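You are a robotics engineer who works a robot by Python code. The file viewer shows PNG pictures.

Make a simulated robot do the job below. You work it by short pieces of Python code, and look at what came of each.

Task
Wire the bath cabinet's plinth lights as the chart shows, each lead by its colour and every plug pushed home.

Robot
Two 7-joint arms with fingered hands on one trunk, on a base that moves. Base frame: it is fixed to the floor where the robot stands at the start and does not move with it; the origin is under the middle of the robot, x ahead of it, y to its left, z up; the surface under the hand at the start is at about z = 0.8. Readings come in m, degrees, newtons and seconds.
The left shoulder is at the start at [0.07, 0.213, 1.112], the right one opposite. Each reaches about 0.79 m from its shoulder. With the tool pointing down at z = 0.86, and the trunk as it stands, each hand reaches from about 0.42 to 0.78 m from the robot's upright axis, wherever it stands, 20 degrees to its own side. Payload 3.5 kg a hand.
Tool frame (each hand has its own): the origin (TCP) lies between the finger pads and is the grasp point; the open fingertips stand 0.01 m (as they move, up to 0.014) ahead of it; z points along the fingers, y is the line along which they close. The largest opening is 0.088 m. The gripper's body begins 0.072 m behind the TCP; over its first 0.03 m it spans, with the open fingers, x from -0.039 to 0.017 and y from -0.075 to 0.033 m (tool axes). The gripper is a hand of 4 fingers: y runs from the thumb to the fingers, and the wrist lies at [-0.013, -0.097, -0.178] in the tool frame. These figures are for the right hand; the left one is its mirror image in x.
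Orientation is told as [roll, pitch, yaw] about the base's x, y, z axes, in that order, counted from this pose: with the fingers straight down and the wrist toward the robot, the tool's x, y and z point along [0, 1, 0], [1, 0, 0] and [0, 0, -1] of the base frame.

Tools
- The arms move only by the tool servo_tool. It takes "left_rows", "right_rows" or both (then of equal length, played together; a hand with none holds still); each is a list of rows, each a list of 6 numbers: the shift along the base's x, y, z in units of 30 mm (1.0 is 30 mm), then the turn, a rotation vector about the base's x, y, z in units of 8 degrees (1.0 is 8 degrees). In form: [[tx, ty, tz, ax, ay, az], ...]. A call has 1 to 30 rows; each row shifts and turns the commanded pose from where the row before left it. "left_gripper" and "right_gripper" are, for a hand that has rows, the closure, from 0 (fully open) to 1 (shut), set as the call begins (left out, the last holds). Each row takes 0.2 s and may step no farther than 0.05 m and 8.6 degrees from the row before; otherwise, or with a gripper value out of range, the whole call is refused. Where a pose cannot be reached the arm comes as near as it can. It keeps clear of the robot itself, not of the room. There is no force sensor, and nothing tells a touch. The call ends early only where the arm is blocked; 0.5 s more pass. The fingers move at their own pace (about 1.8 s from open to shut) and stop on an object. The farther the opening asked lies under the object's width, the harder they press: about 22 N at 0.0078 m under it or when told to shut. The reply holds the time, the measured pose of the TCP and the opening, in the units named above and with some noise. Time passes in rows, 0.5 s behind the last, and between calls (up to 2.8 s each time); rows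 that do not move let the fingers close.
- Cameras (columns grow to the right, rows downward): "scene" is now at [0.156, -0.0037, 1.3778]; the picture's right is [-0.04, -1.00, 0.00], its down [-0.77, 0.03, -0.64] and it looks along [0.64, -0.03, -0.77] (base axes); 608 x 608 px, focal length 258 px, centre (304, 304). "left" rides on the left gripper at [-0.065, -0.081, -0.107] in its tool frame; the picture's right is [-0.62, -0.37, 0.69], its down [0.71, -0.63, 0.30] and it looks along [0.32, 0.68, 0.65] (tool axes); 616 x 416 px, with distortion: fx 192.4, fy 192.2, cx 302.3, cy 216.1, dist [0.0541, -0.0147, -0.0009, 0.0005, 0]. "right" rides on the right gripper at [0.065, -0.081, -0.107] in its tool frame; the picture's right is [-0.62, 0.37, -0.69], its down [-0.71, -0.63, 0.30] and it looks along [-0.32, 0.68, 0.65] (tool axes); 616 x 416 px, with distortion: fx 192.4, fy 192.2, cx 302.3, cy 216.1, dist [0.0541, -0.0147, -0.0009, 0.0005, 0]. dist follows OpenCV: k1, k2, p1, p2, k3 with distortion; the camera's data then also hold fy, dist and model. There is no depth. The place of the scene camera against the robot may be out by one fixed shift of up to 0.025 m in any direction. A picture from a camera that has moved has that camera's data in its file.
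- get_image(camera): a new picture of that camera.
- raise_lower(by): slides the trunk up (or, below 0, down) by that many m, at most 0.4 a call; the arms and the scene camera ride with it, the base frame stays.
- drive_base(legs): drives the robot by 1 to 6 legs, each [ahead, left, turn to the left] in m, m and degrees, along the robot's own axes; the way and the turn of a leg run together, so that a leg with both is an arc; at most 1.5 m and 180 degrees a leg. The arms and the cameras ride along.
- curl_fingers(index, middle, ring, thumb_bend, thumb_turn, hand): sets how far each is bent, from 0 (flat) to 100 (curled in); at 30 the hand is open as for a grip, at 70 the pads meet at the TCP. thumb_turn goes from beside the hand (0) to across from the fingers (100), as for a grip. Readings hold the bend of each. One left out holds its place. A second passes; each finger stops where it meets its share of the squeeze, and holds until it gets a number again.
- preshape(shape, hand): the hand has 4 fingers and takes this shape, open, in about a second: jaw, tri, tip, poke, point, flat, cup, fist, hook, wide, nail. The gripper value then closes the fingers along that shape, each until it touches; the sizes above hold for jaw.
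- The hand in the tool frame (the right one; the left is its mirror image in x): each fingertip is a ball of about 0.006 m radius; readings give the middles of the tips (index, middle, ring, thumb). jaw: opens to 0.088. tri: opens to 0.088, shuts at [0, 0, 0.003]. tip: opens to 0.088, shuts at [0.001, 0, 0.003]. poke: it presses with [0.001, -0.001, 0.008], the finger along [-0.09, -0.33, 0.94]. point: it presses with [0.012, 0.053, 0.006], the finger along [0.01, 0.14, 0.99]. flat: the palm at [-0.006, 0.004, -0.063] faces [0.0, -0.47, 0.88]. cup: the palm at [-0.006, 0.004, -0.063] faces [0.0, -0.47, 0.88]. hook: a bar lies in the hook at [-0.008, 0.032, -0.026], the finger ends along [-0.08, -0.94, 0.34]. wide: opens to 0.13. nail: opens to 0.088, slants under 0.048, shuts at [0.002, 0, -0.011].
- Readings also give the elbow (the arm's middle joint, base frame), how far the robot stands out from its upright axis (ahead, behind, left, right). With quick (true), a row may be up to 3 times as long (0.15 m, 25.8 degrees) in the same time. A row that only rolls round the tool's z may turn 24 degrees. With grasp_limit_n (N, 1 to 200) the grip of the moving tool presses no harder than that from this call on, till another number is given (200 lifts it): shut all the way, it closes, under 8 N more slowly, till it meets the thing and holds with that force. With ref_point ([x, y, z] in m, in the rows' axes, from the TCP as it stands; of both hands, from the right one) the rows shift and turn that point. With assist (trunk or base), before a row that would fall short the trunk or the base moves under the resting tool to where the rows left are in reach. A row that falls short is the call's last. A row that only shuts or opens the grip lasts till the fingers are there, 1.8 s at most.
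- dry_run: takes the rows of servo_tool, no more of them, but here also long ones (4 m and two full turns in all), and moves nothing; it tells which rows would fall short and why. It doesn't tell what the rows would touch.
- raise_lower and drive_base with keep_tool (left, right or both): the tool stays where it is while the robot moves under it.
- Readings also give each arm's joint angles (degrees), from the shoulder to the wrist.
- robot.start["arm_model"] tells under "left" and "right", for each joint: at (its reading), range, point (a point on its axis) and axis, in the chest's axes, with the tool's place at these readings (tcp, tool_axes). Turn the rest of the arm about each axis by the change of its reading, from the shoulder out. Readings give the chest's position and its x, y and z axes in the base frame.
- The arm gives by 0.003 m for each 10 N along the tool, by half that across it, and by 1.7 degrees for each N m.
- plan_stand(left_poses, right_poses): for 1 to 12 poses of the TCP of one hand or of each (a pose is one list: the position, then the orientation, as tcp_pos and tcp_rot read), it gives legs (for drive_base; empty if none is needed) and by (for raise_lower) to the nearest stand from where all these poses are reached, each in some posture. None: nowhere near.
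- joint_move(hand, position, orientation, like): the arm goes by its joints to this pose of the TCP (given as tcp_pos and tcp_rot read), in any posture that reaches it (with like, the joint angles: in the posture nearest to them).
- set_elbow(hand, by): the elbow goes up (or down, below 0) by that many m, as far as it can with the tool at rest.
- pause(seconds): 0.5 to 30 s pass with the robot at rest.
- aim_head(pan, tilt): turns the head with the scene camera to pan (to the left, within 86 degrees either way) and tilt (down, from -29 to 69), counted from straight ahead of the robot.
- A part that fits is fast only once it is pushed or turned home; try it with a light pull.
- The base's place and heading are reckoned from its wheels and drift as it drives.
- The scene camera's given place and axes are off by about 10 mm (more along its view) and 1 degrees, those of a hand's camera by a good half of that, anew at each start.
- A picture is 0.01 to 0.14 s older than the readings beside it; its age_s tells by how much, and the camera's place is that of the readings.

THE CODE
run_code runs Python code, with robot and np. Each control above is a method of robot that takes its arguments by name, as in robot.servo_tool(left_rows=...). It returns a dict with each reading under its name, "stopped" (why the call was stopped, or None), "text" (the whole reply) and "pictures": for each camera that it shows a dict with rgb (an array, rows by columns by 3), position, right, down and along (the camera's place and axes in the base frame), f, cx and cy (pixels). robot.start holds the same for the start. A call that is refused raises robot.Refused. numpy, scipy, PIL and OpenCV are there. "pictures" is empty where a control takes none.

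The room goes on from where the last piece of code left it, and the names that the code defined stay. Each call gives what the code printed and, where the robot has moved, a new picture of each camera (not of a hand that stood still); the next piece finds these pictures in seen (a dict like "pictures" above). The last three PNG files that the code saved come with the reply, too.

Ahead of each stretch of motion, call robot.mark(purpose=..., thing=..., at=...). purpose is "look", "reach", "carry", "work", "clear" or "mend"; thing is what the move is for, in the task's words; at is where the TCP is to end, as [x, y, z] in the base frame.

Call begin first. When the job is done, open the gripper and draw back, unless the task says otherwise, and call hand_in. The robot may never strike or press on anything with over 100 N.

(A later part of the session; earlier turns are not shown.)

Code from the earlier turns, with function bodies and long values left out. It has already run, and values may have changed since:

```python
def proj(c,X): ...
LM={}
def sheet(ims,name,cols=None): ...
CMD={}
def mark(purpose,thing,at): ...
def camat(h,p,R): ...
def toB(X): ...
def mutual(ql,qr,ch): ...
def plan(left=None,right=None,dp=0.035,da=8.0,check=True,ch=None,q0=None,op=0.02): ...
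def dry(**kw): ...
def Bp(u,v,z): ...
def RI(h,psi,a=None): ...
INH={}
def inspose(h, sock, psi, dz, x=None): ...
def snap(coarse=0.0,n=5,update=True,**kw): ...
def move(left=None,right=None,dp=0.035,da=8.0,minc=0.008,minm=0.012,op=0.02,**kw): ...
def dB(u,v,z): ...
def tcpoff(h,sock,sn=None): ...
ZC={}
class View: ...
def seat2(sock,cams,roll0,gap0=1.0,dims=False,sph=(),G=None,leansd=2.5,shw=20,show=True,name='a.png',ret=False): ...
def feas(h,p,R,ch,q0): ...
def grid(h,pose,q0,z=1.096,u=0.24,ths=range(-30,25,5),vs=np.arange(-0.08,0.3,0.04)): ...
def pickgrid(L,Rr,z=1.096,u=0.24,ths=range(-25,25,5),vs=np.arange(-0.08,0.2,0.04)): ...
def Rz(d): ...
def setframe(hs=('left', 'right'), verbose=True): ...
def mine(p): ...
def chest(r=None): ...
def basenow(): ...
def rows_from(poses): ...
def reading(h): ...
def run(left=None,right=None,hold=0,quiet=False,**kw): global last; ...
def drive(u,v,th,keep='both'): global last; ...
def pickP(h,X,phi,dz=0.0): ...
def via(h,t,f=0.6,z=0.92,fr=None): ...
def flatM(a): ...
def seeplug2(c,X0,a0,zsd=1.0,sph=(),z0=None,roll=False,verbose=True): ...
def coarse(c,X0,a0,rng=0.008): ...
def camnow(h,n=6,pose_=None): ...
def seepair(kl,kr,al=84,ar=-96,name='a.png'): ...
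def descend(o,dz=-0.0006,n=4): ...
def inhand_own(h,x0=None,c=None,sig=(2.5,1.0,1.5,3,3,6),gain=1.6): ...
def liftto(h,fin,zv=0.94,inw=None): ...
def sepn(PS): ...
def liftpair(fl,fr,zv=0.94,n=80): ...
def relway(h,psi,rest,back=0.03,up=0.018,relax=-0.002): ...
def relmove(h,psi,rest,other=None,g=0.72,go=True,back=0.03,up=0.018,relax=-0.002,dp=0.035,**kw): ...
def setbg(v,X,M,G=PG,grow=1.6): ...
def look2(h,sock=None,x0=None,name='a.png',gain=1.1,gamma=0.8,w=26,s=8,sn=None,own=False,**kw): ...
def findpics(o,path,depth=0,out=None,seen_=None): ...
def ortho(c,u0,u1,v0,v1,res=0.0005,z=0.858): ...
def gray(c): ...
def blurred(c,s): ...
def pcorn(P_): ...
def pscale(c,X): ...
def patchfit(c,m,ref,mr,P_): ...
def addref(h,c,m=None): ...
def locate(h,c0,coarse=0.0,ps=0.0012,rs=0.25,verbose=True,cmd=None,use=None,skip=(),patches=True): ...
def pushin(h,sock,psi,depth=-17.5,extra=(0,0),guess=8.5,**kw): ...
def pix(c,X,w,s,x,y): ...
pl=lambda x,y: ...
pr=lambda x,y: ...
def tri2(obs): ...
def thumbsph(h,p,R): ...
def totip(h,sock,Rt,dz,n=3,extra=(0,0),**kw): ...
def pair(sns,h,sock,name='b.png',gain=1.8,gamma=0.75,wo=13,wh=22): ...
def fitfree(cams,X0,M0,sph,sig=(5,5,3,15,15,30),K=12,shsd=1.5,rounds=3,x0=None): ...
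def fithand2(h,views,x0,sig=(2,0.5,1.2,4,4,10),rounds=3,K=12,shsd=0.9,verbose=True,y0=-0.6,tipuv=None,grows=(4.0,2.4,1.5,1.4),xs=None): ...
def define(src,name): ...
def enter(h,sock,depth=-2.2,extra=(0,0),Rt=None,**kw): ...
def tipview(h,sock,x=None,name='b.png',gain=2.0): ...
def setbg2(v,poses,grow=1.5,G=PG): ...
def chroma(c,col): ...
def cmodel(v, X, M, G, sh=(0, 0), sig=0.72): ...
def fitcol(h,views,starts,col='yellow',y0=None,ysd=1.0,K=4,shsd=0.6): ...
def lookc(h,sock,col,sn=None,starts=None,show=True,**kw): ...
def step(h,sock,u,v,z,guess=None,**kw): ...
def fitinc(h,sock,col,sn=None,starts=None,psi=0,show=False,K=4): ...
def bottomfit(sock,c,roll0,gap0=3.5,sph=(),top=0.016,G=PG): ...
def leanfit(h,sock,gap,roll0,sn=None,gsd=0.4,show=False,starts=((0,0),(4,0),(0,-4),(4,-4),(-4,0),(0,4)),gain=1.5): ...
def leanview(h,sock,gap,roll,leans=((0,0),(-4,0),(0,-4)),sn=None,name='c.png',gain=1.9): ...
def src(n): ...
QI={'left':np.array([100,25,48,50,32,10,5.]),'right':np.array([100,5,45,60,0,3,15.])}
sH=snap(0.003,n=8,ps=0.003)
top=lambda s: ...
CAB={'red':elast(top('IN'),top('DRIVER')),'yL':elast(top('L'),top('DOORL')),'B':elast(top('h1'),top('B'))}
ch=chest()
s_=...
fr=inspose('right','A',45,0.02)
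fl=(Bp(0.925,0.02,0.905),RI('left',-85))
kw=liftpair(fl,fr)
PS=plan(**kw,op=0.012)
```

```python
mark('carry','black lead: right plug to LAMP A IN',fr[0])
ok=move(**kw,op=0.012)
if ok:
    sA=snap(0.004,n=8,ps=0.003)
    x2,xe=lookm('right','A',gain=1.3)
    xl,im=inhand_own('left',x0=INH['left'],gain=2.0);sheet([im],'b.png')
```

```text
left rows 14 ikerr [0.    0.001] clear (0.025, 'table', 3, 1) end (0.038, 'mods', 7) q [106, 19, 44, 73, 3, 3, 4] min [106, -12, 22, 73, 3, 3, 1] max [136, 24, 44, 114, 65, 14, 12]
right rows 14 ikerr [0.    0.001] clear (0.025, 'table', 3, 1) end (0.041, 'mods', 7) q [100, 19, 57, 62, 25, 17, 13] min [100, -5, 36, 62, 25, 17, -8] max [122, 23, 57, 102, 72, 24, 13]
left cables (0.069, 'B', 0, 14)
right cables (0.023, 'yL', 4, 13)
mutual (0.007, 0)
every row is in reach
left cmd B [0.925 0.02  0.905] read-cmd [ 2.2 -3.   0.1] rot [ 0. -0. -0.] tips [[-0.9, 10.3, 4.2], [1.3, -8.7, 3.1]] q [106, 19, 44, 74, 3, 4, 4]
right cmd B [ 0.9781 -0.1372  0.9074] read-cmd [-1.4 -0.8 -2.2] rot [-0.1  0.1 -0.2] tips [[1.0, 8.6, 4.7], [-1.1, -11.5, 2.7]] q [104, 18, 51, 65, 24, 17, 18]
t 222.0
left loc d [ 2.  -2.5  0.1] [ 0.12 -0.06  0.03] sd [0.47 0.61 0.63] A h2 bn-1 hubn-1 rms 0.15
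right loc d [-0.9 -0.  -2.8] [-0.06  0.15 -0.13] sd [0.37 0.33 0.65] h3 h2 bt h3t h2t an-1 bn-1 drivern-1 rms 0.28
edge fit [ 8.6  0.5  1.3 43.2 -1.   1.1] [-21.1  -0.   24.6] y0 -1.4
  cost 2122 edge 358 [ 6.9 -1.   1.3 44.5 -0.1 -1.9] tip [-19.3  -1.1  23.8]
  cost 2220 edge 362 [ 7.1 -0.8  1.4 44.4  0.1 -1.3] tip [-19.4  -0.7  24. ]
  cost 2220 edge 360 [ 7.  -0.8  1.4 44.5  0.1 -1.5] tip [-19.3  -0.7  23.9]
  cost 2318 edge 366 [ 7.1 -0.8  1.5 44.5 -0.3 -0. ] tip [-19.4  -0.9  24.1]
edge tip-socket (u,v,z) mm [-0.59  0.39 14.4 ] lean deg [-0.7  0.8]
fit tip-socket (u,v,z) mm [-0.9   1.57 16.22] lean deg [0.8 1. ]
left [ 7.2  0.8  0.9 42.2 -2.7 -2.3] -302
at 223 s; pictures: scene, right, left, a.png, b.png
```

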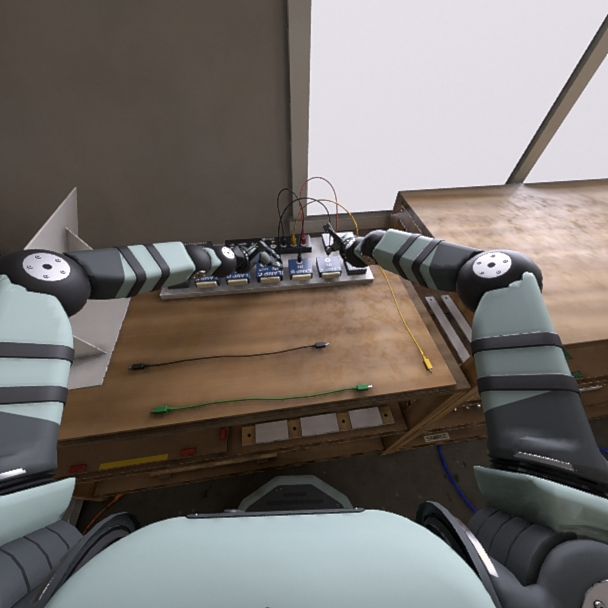

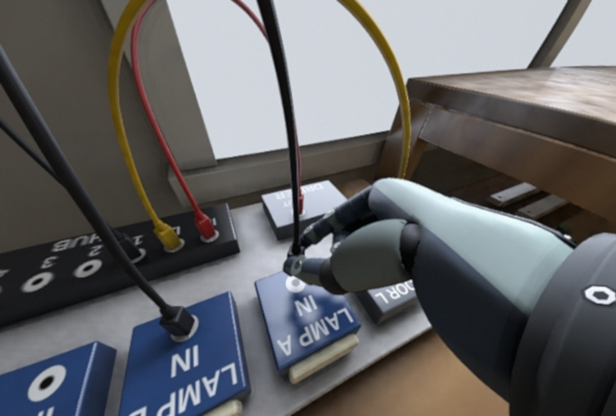

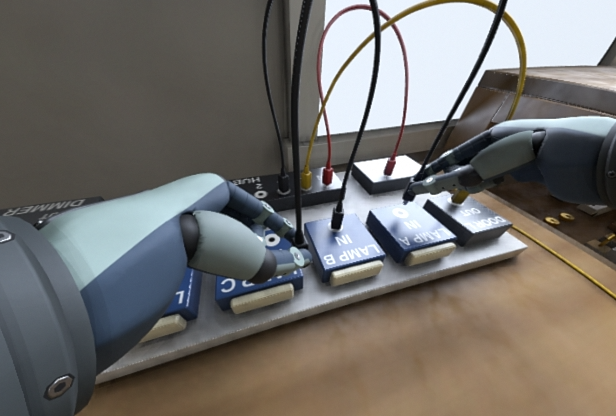

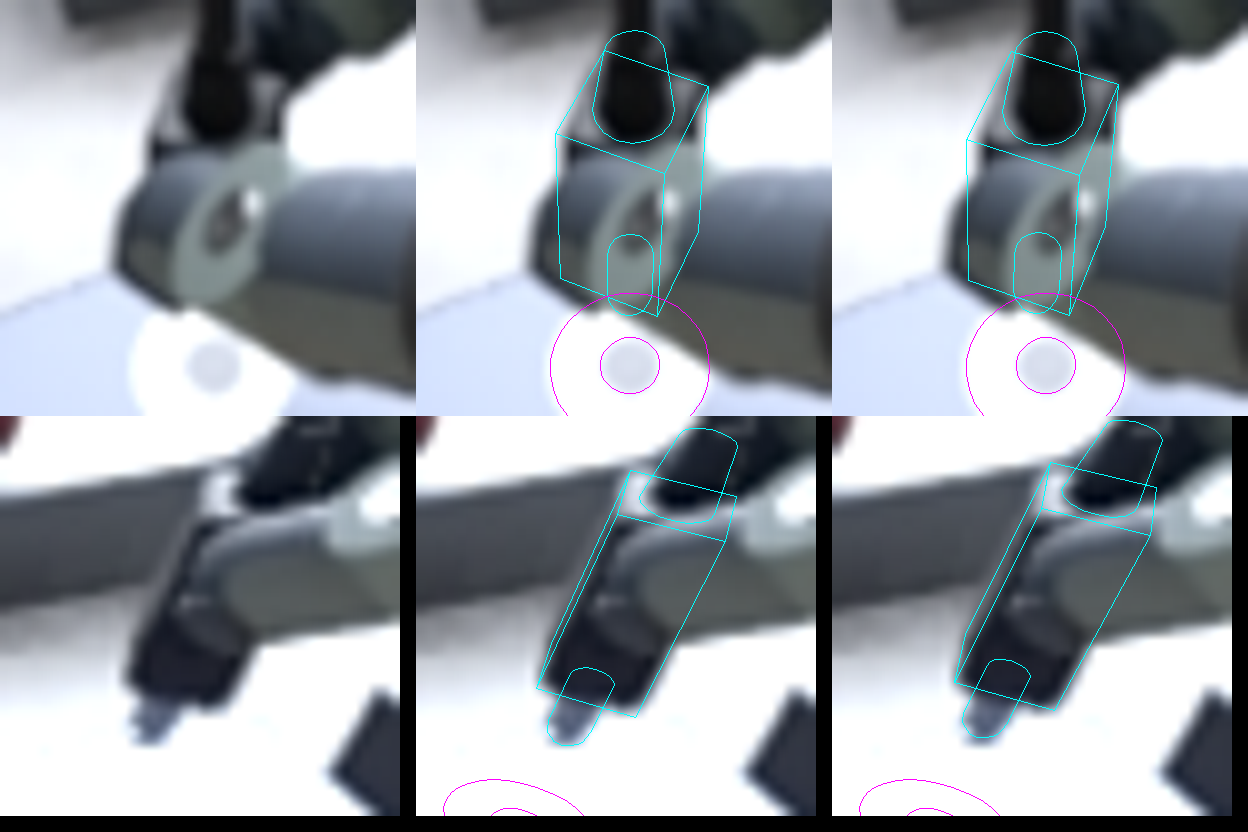

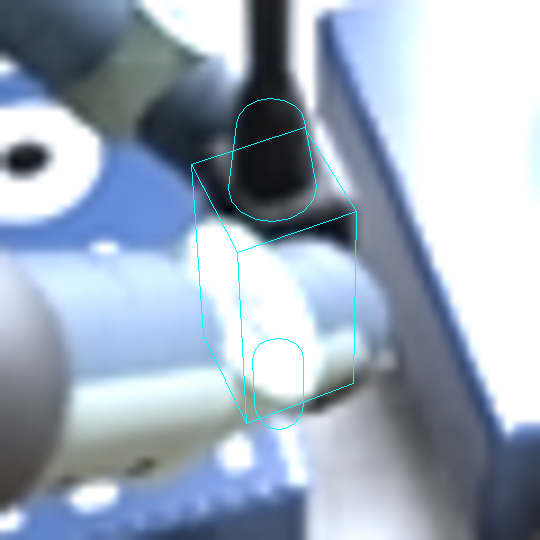

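```python
INH['left']=xl;INH['right']=np.array([7.3,-0.6,1.4,44.3,-0.1,-1.0])
addref('right',sH['right']['c'],sH['right']['m']);addref('left',sH['left']['c'],sH['left']['m'])
Rt=inspose('right','A',45,0.004)[1]
mark('carry','black lead: plug into LAMP A IN',inspose('right','A',45,-0.002)[0])
totip('right','A',Rt,0.004,n=2,only='right')
sC=snap(0.002,n=10,ps=0.002)
x3,xe=lookm('right','A',gain=1.1,y0=-0.7)
tipview('right','A',x3,gain=1.0)
```

```text
left cmd B [0.927  0.0175 0.9051] read-cmd [ 0.5 -0.3  0. ] rot [-0.1  0.1  0. ] tips [[-0.9, 10.3, 4.2], [1.0, -9.7, 3.0]] q [106, 19, 44, 74, 3, 4, 4]
right cmd B [ 0.9782 -0.138   0.8929] read-cmd [ 1.  -0.2  1.5] rot [ 0.2 -0.3 -0.2] tips [[1.0, 8.6, 4.7], [-2.1, -10.3, 2.3]] q [102, 17, 50, 63, 23, 16, 18]
t 224.3
left loc d [-0.1 -0.1  0.2] [-0.02  0.03  0.05] sd [0.73 0.63 0.84] h2 bn-1 rms 0.06
right loc d [1.3 1.  2. ] [ 0.17 -0.08 -0.12] sd [0.29 0.28 0.52] h3 h2 bt h3t h2t an-1 bn-1 drivern-1 drivern+1 hubn-1 hubn+1 rms 0.14
edge fit [ 8.5  0.   0.5 43.8  0.6 -3.9] [-21.3   0.3  24.1] y0 -0.7
  cost 1729 edge 396 [ 7.9 -0.3  0.6 45.   0.2 -3.9] tip [-20.3  -0.3  24.2]
  cost 1791 edge 393 [ 7.7 -0.4  0.7 45.1  0.3 -3.7] tip [-20.1  -0.3  24.2]
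  cost 1851 edge 389 [ 8.  -0.1  0.8 45.1  0.6 -4.2] tip [-20.3   0.2  24.5]
  cost 1907 edge 390 [ 8.1 -0.2  0.8 45.3  0.8 -3.1] tip [-20.2   0.2  24.6]
edge tip-socket (u,v,z) mm [ 1.26 -0.39  4.82] lean deg [ 0.2 -0.7]
fit tip-socket (u,v,z) mm [1.35 0.53 5.41] lean deg [0.8 0.5]
at 224 s; pictures: scene, right, a.png, b.png
```

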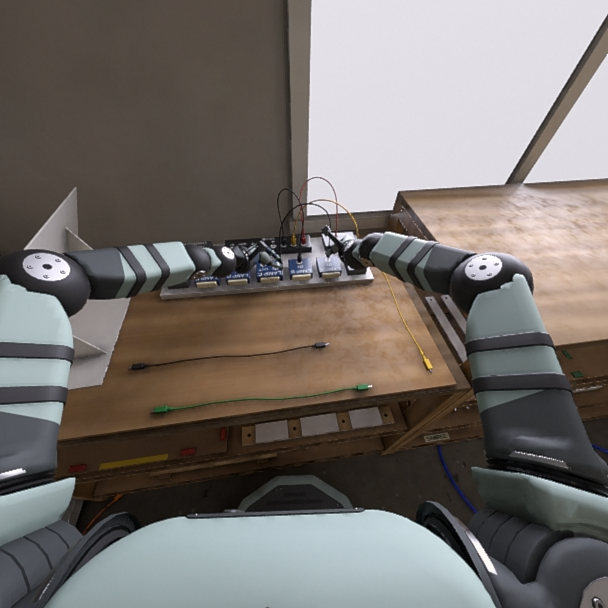

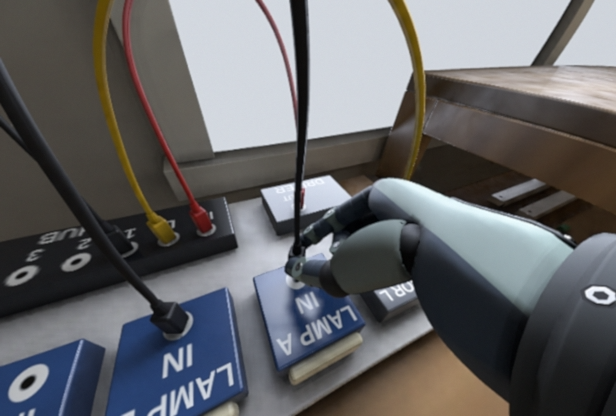

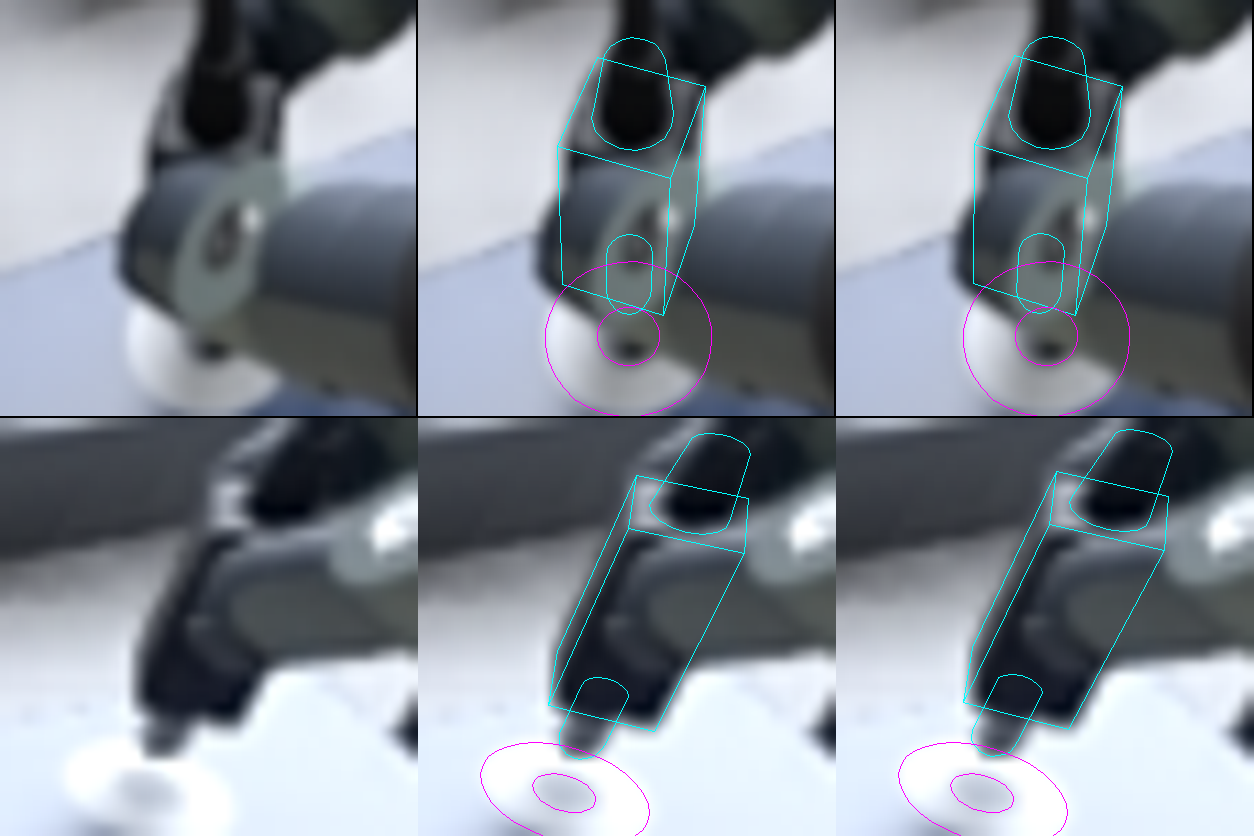

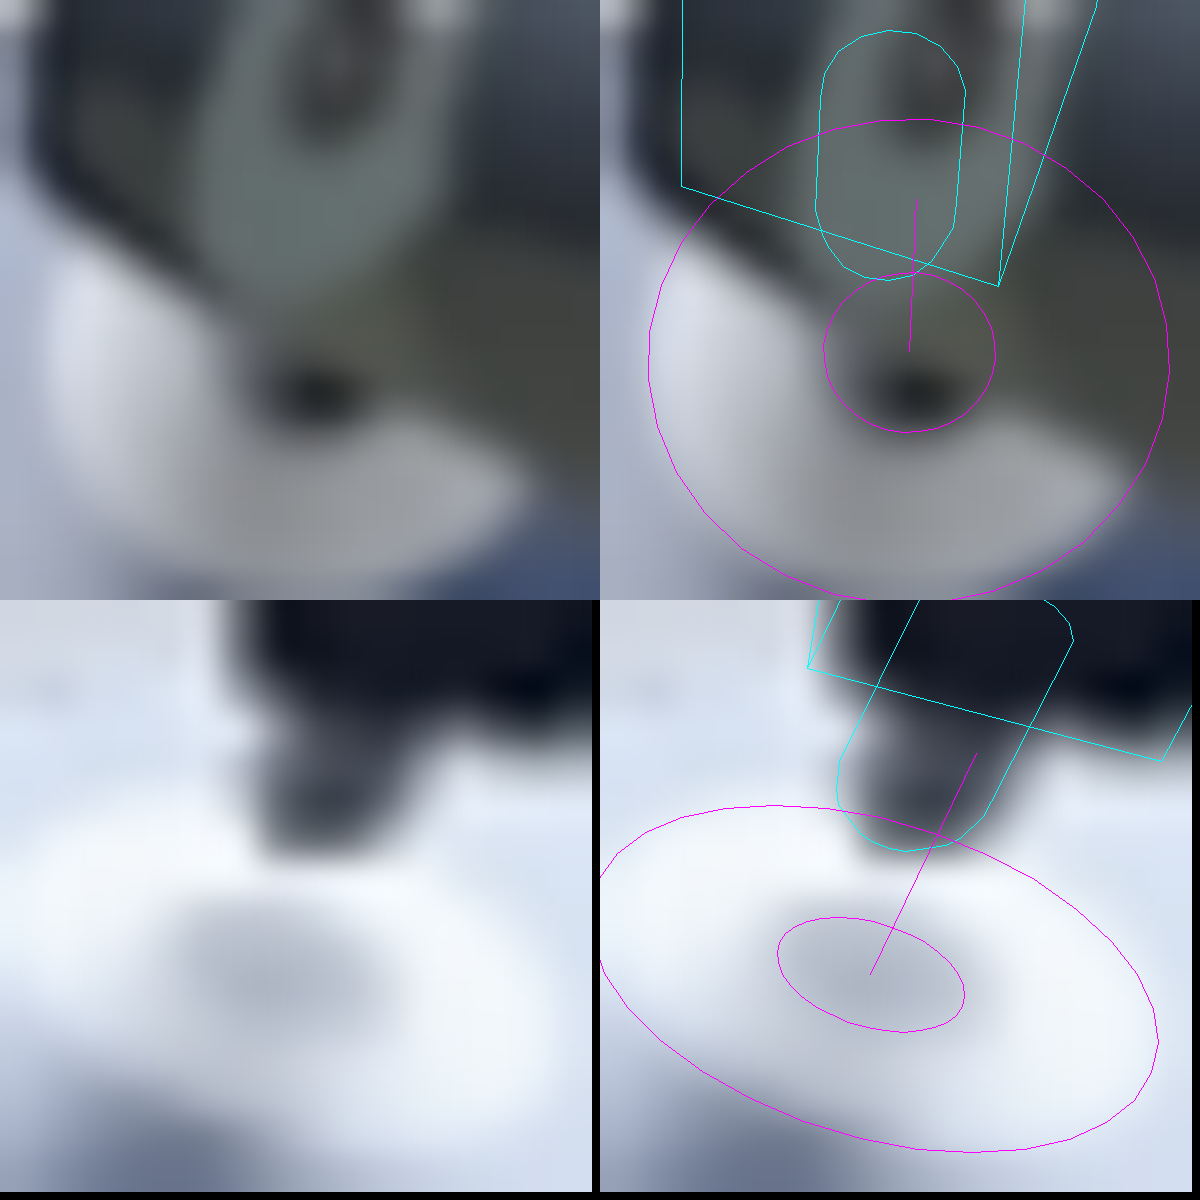

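```python
INH['right']=x3*0.6+xe*0.4
mark('work','black lead: plug into LAMP A IN',inspose('right','A',45,-0.0085)[0])
sD=enter('right','A',-3.5,only='right')
x4=look2('right','A',y0=-0.3,gain=1.1,sig=(1.5,0.8,1.2,4,4,8))
pair([sC,sD],'right','A',gain=1.1)
```

```text
t 225.5
from tip [1.3 0.2 5.2] cmd tcp [-1.8 -2.1 28.2] true [-1.5 -2.6 30.5] lag [ 0.3 -0.5  2.3] tip if rigid [ 0.4 -0.4 -1.2] marks ['h3', 'h2', 'bt', 'h3t', 'an-1', 'bn-1', 'drivern-1', 'drivern+1', 'hubn+1'] [[1.0, 8.6, 4.7], [-1.3, -10.9, 3.1]] t 225.5
right in hand [ 8.   0.1  1.2 44.6 -0.8 -3.1 -0.   0.6  0.2] tip [-20.2  -0.3  24.5] cost 2107
prior tip-socket (u,v,z) mm [ 0.39 -0.45 -1.19] lean deg [0.2 0.1]
fit tip-socket (u,v,z) mm [ 0.64  0.19 -1.03] lean deg [-0.6  1. ]
at 226 s; pictures: scene, right, a.png, b.png
```

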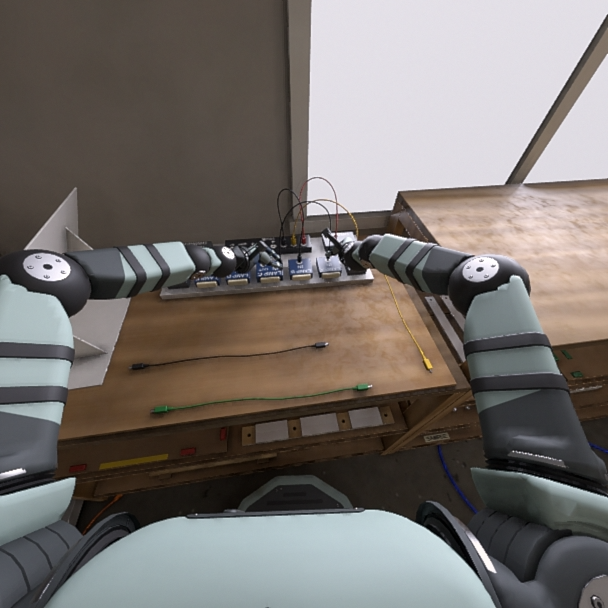

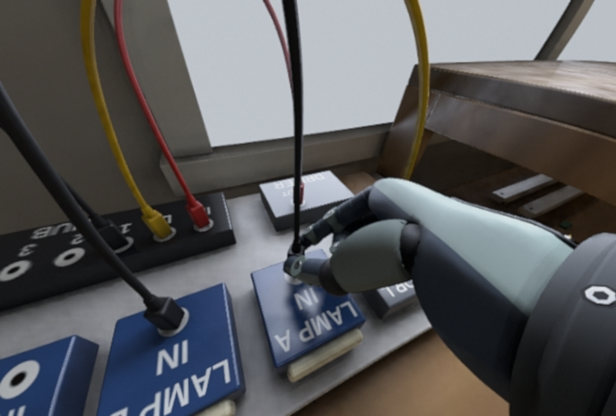

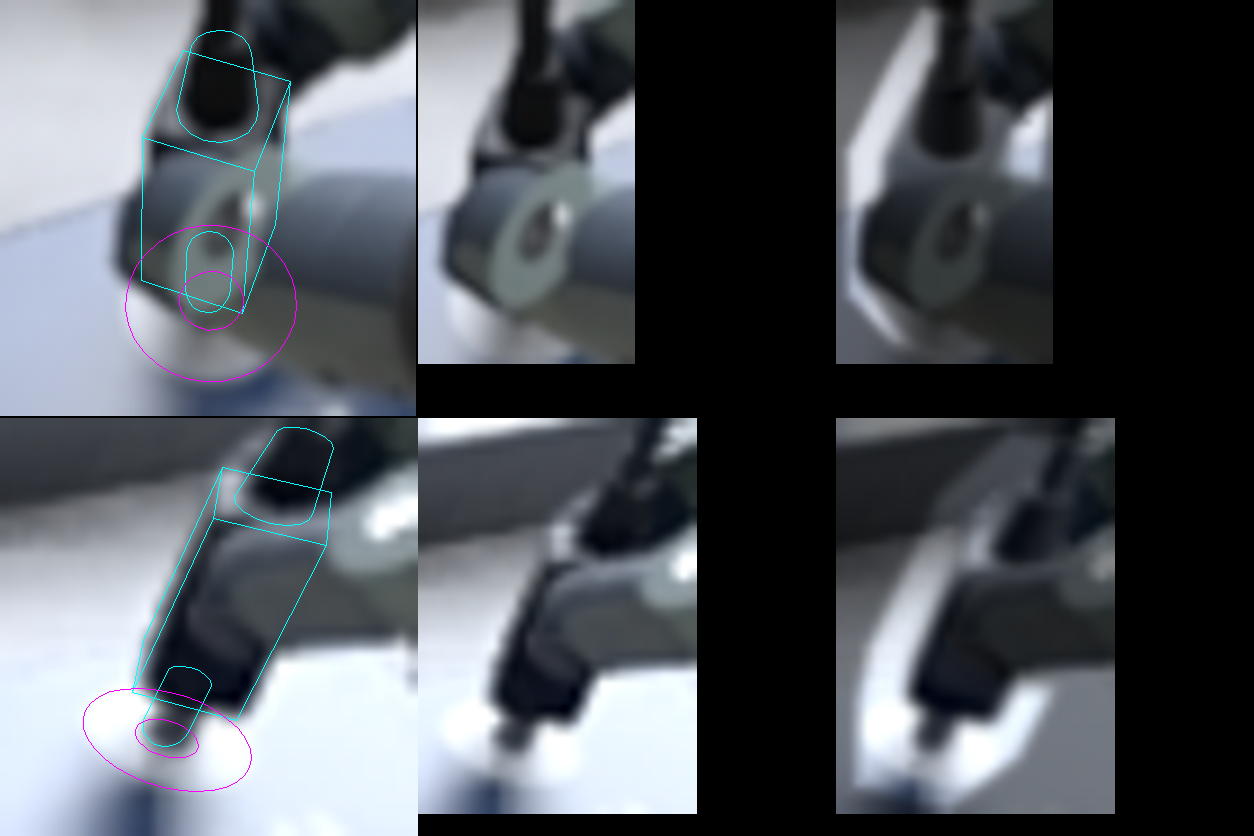

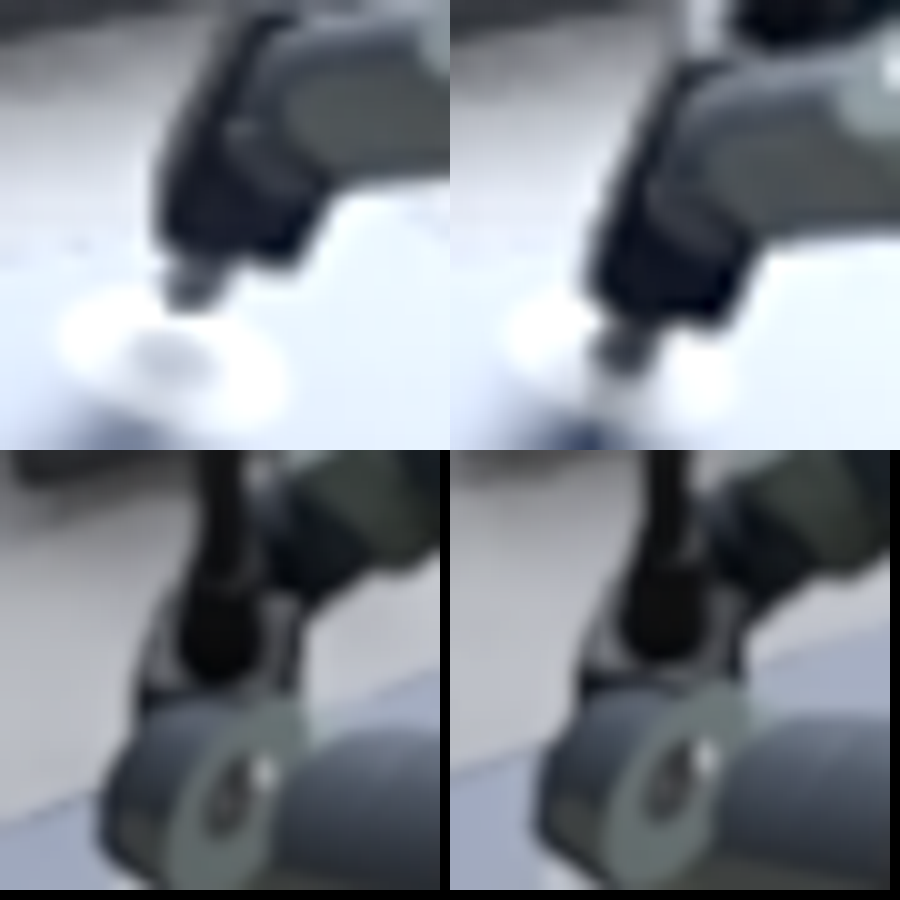

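```python
sE=step('right','A',-0.3,0.4,-3.5,guess=-2.5,only='right',right_gripper=1,grasp_limit_n=16)
x5=look2('right','A',x0=x4,y0=-0.3,gain=1.1,sig=(1.5,0.8,1.2,4,4,8))
pair([sC,sD,sE],'right','A',gain=1.1)
```

```text
t 226.7
cmd tcp [-2.1 -1.7 24.7] true [-1.6 -1.7 29. ] lag [ 0.5 -0.   4.3] 10 marks [[0.9, 7.6, 4.3], [-1.8, -10.1, 2.2]] t 226.7
right in hand [ 7.3  0.4  1.1 43.9 -1.  -4.9  0.   0.7  0.1] tip [-20.   -0.1  23.7] cost 2222
prior tip-socket (u,v,z) mm [ 0.32  0.43 -2.7 ] lean deg [0.2 0.2]
fit tip-socket (u,v,z) mm [ 0.4   0.63 -1.84] lean deg [-1.2  0.7]
at 227 s; pictures: scene, a.png, b.png
```

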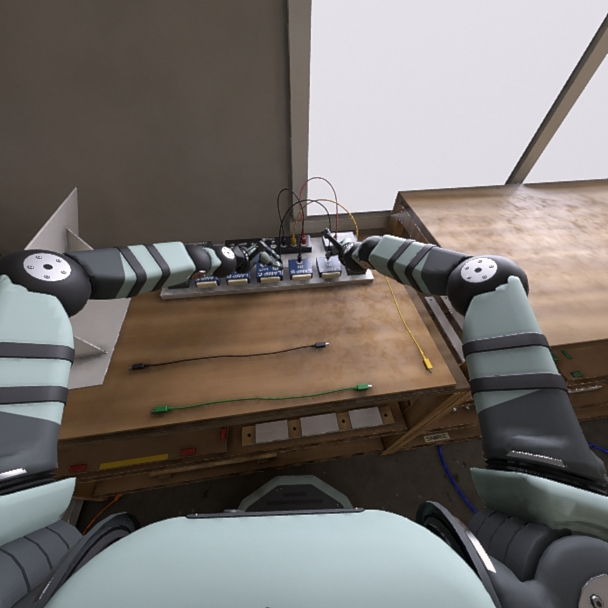

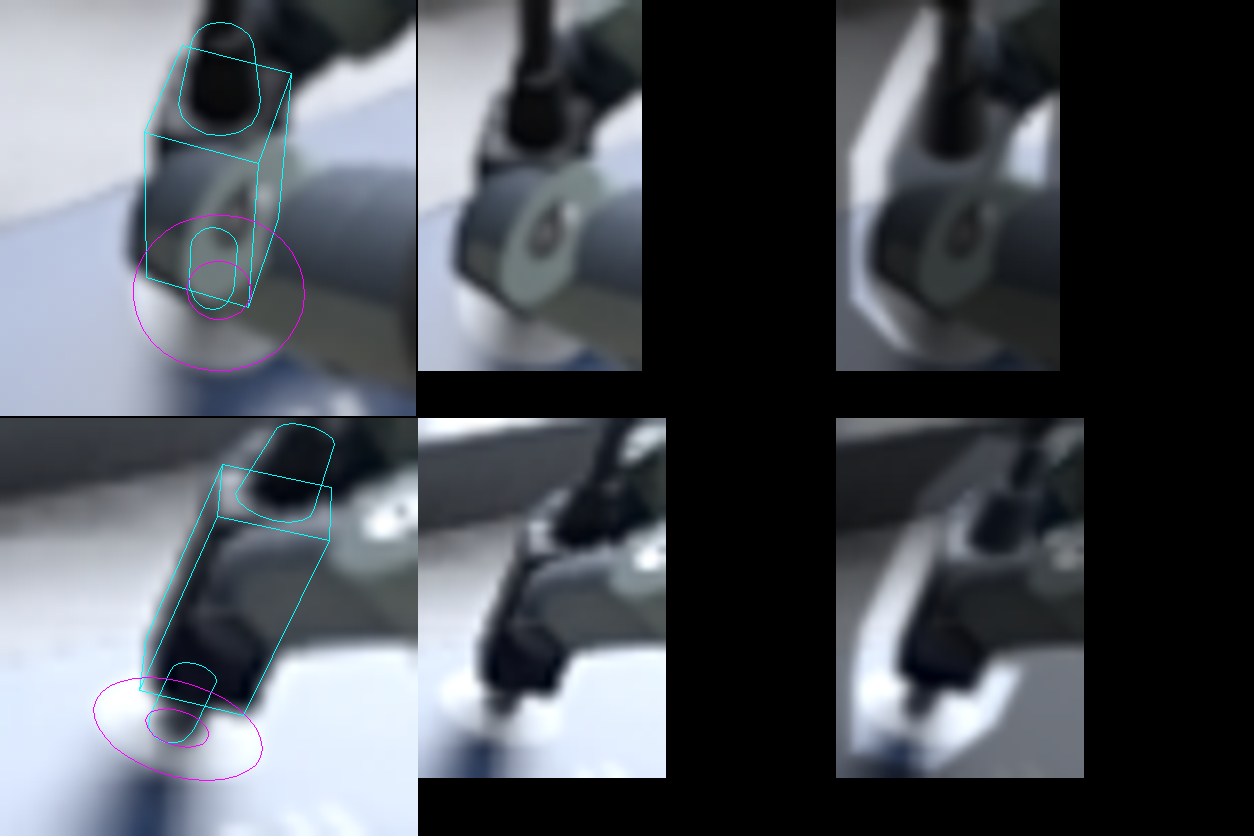

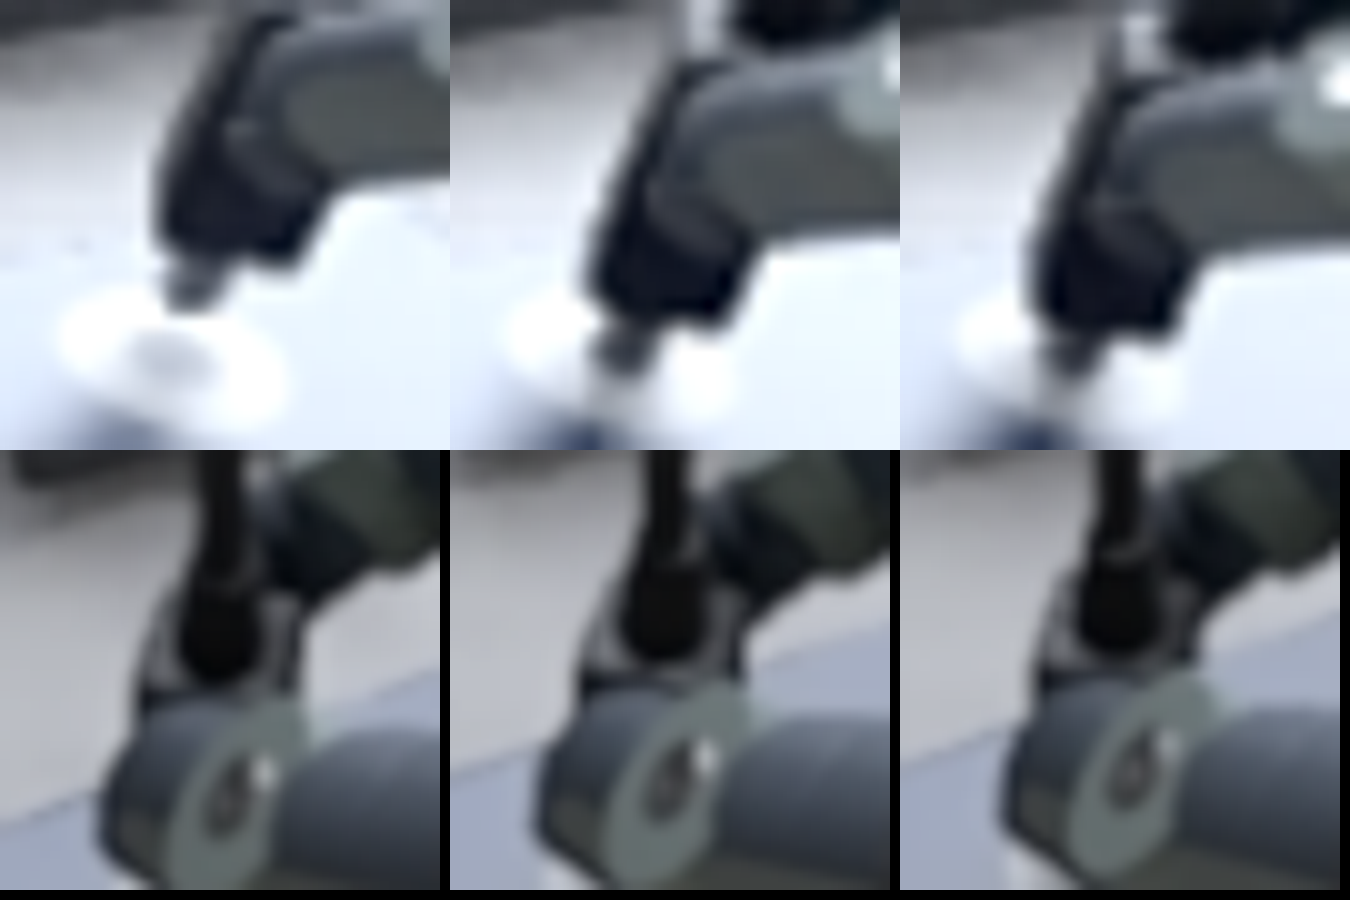

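```python
sF=step('right','A',-0.4,0.0,-12.0,guess=-7,only='right',right_gripper=1,grasp_limit_n=22)
pair([sD,sE,sF],'right','A',gain=1.1)
leanview('right','A',1.0,42,leans=((0,0),(0,3)),gain=1.1)
```

```text
t 227.9
cmd tcp [-2.5 -1.7 12.7] true [-1.4 -3.5 22.5] lag [ 1.1 -1.8  9.8] 8 marks [[0.9, 7.6, 4.3], [1.3, -9.8, 1.3]] t 227.9
at 228 s; pictures: scene, right, b.png, c.png
```

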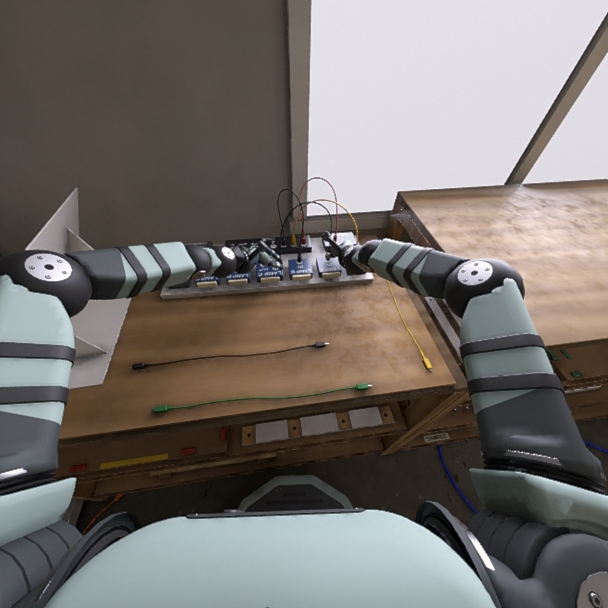

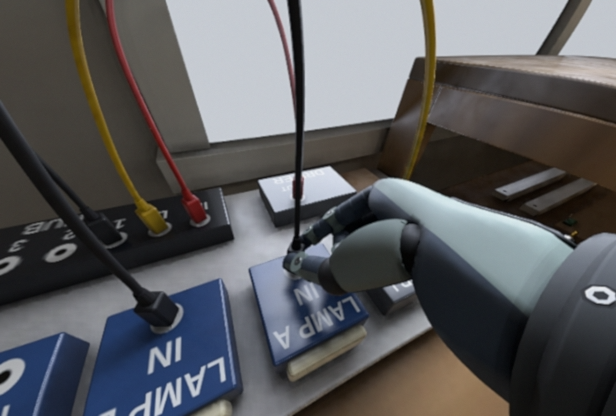

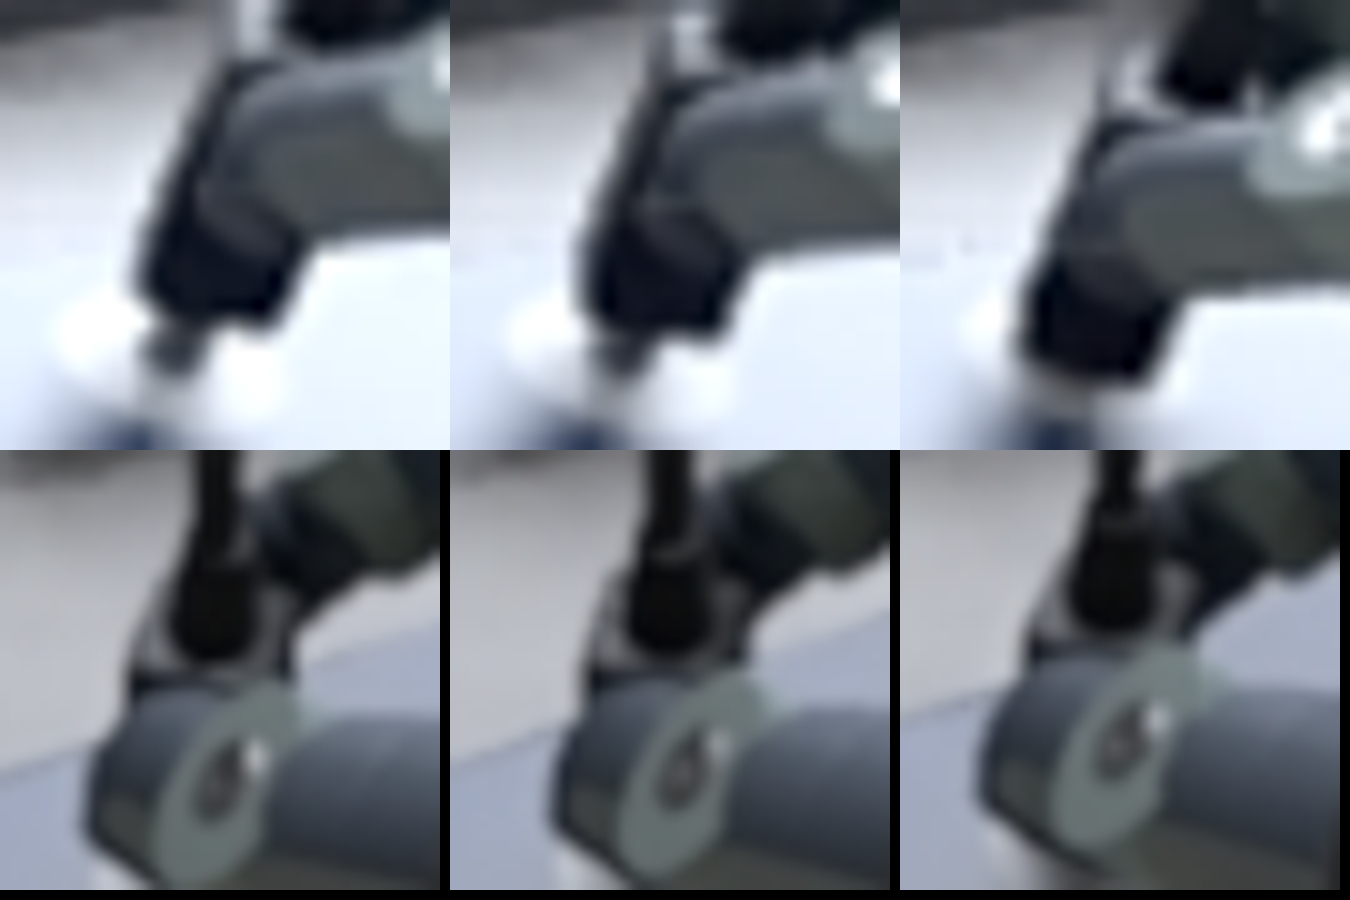

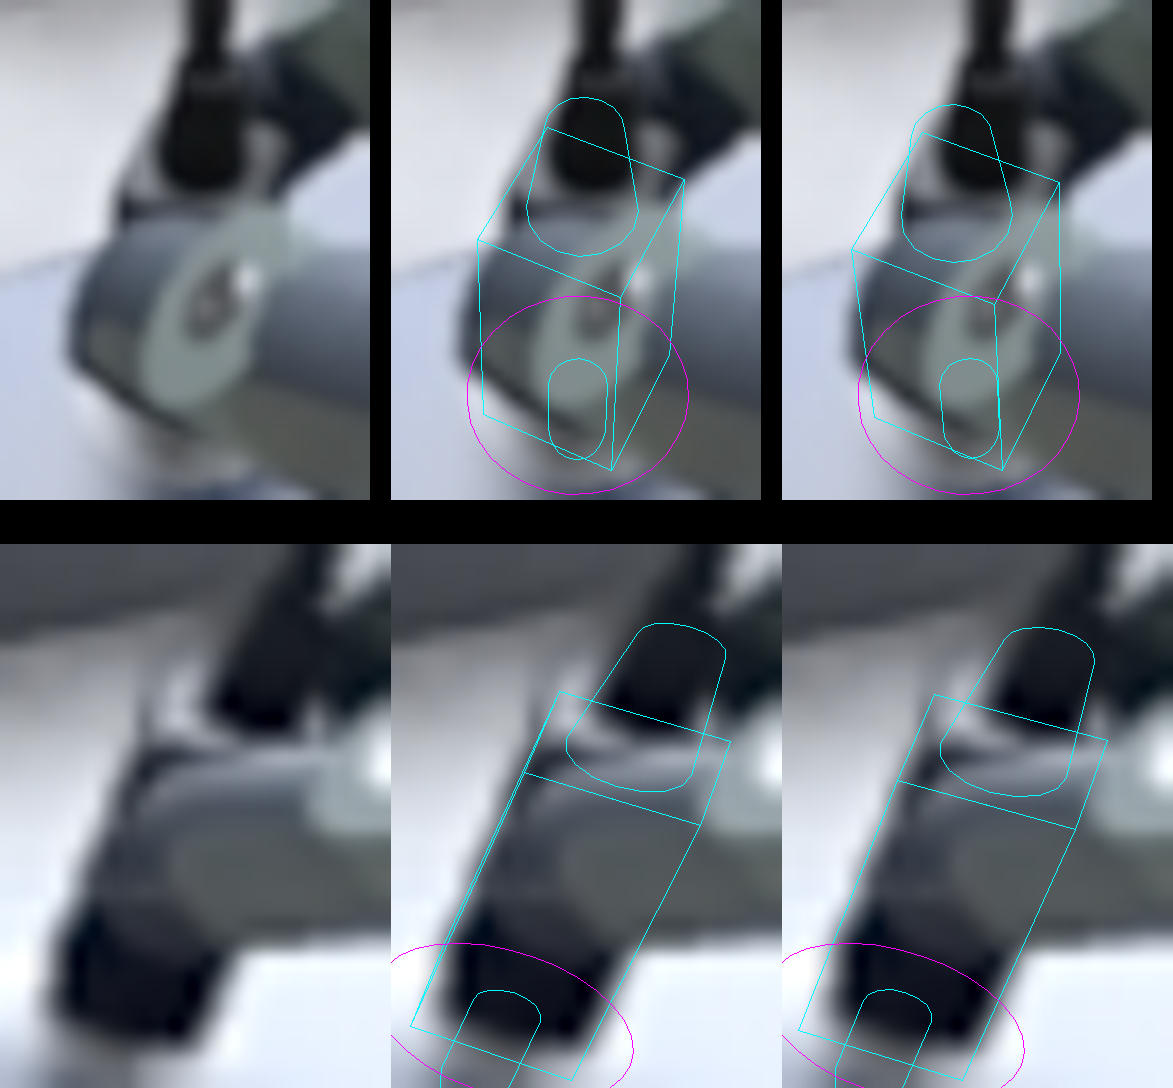

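```python
p,R=CMD['right'];d=dB(-1.5,2.0,0)
run(right=[(p,R),(p+d*0.3+[0,0,0.0065],R),(p+d+[0,0,0.007],R),(p+d+[0,0,0.003],R),(p+d+[0,0,0.0],R)],quiet=True,only='right')
ZC['right']=ZC['right']+[-1.5,2.0,0]
sF2=snap(0.003,n=8,ps=0.003,verbose=False);t=tcpoff('right','A');print(ZC['right'].round(1),t,(t-ZC['right']).round(1),last['right_fingertips'])
pair([sE,sF,sF2],'right','A',gain=1.1)
leanview('right','A',1.0,42,leans=((0,0),(2.5,-2.5)),gain=1.1)
```

```text
t 229.1
[-4.   0.3 12.7] [-2.9 -1.9 22.3] [ 1.1 -2.2  9.6] [[0.0009, 0.0076, 0.0043], [-0.0073, -0.002, -0.0489], [-0.0204, -0.0037, -0.0548], [-0.0003, -0.0098, 0.002]]
at 229 s; pictures: scene, b.png, c.png
```

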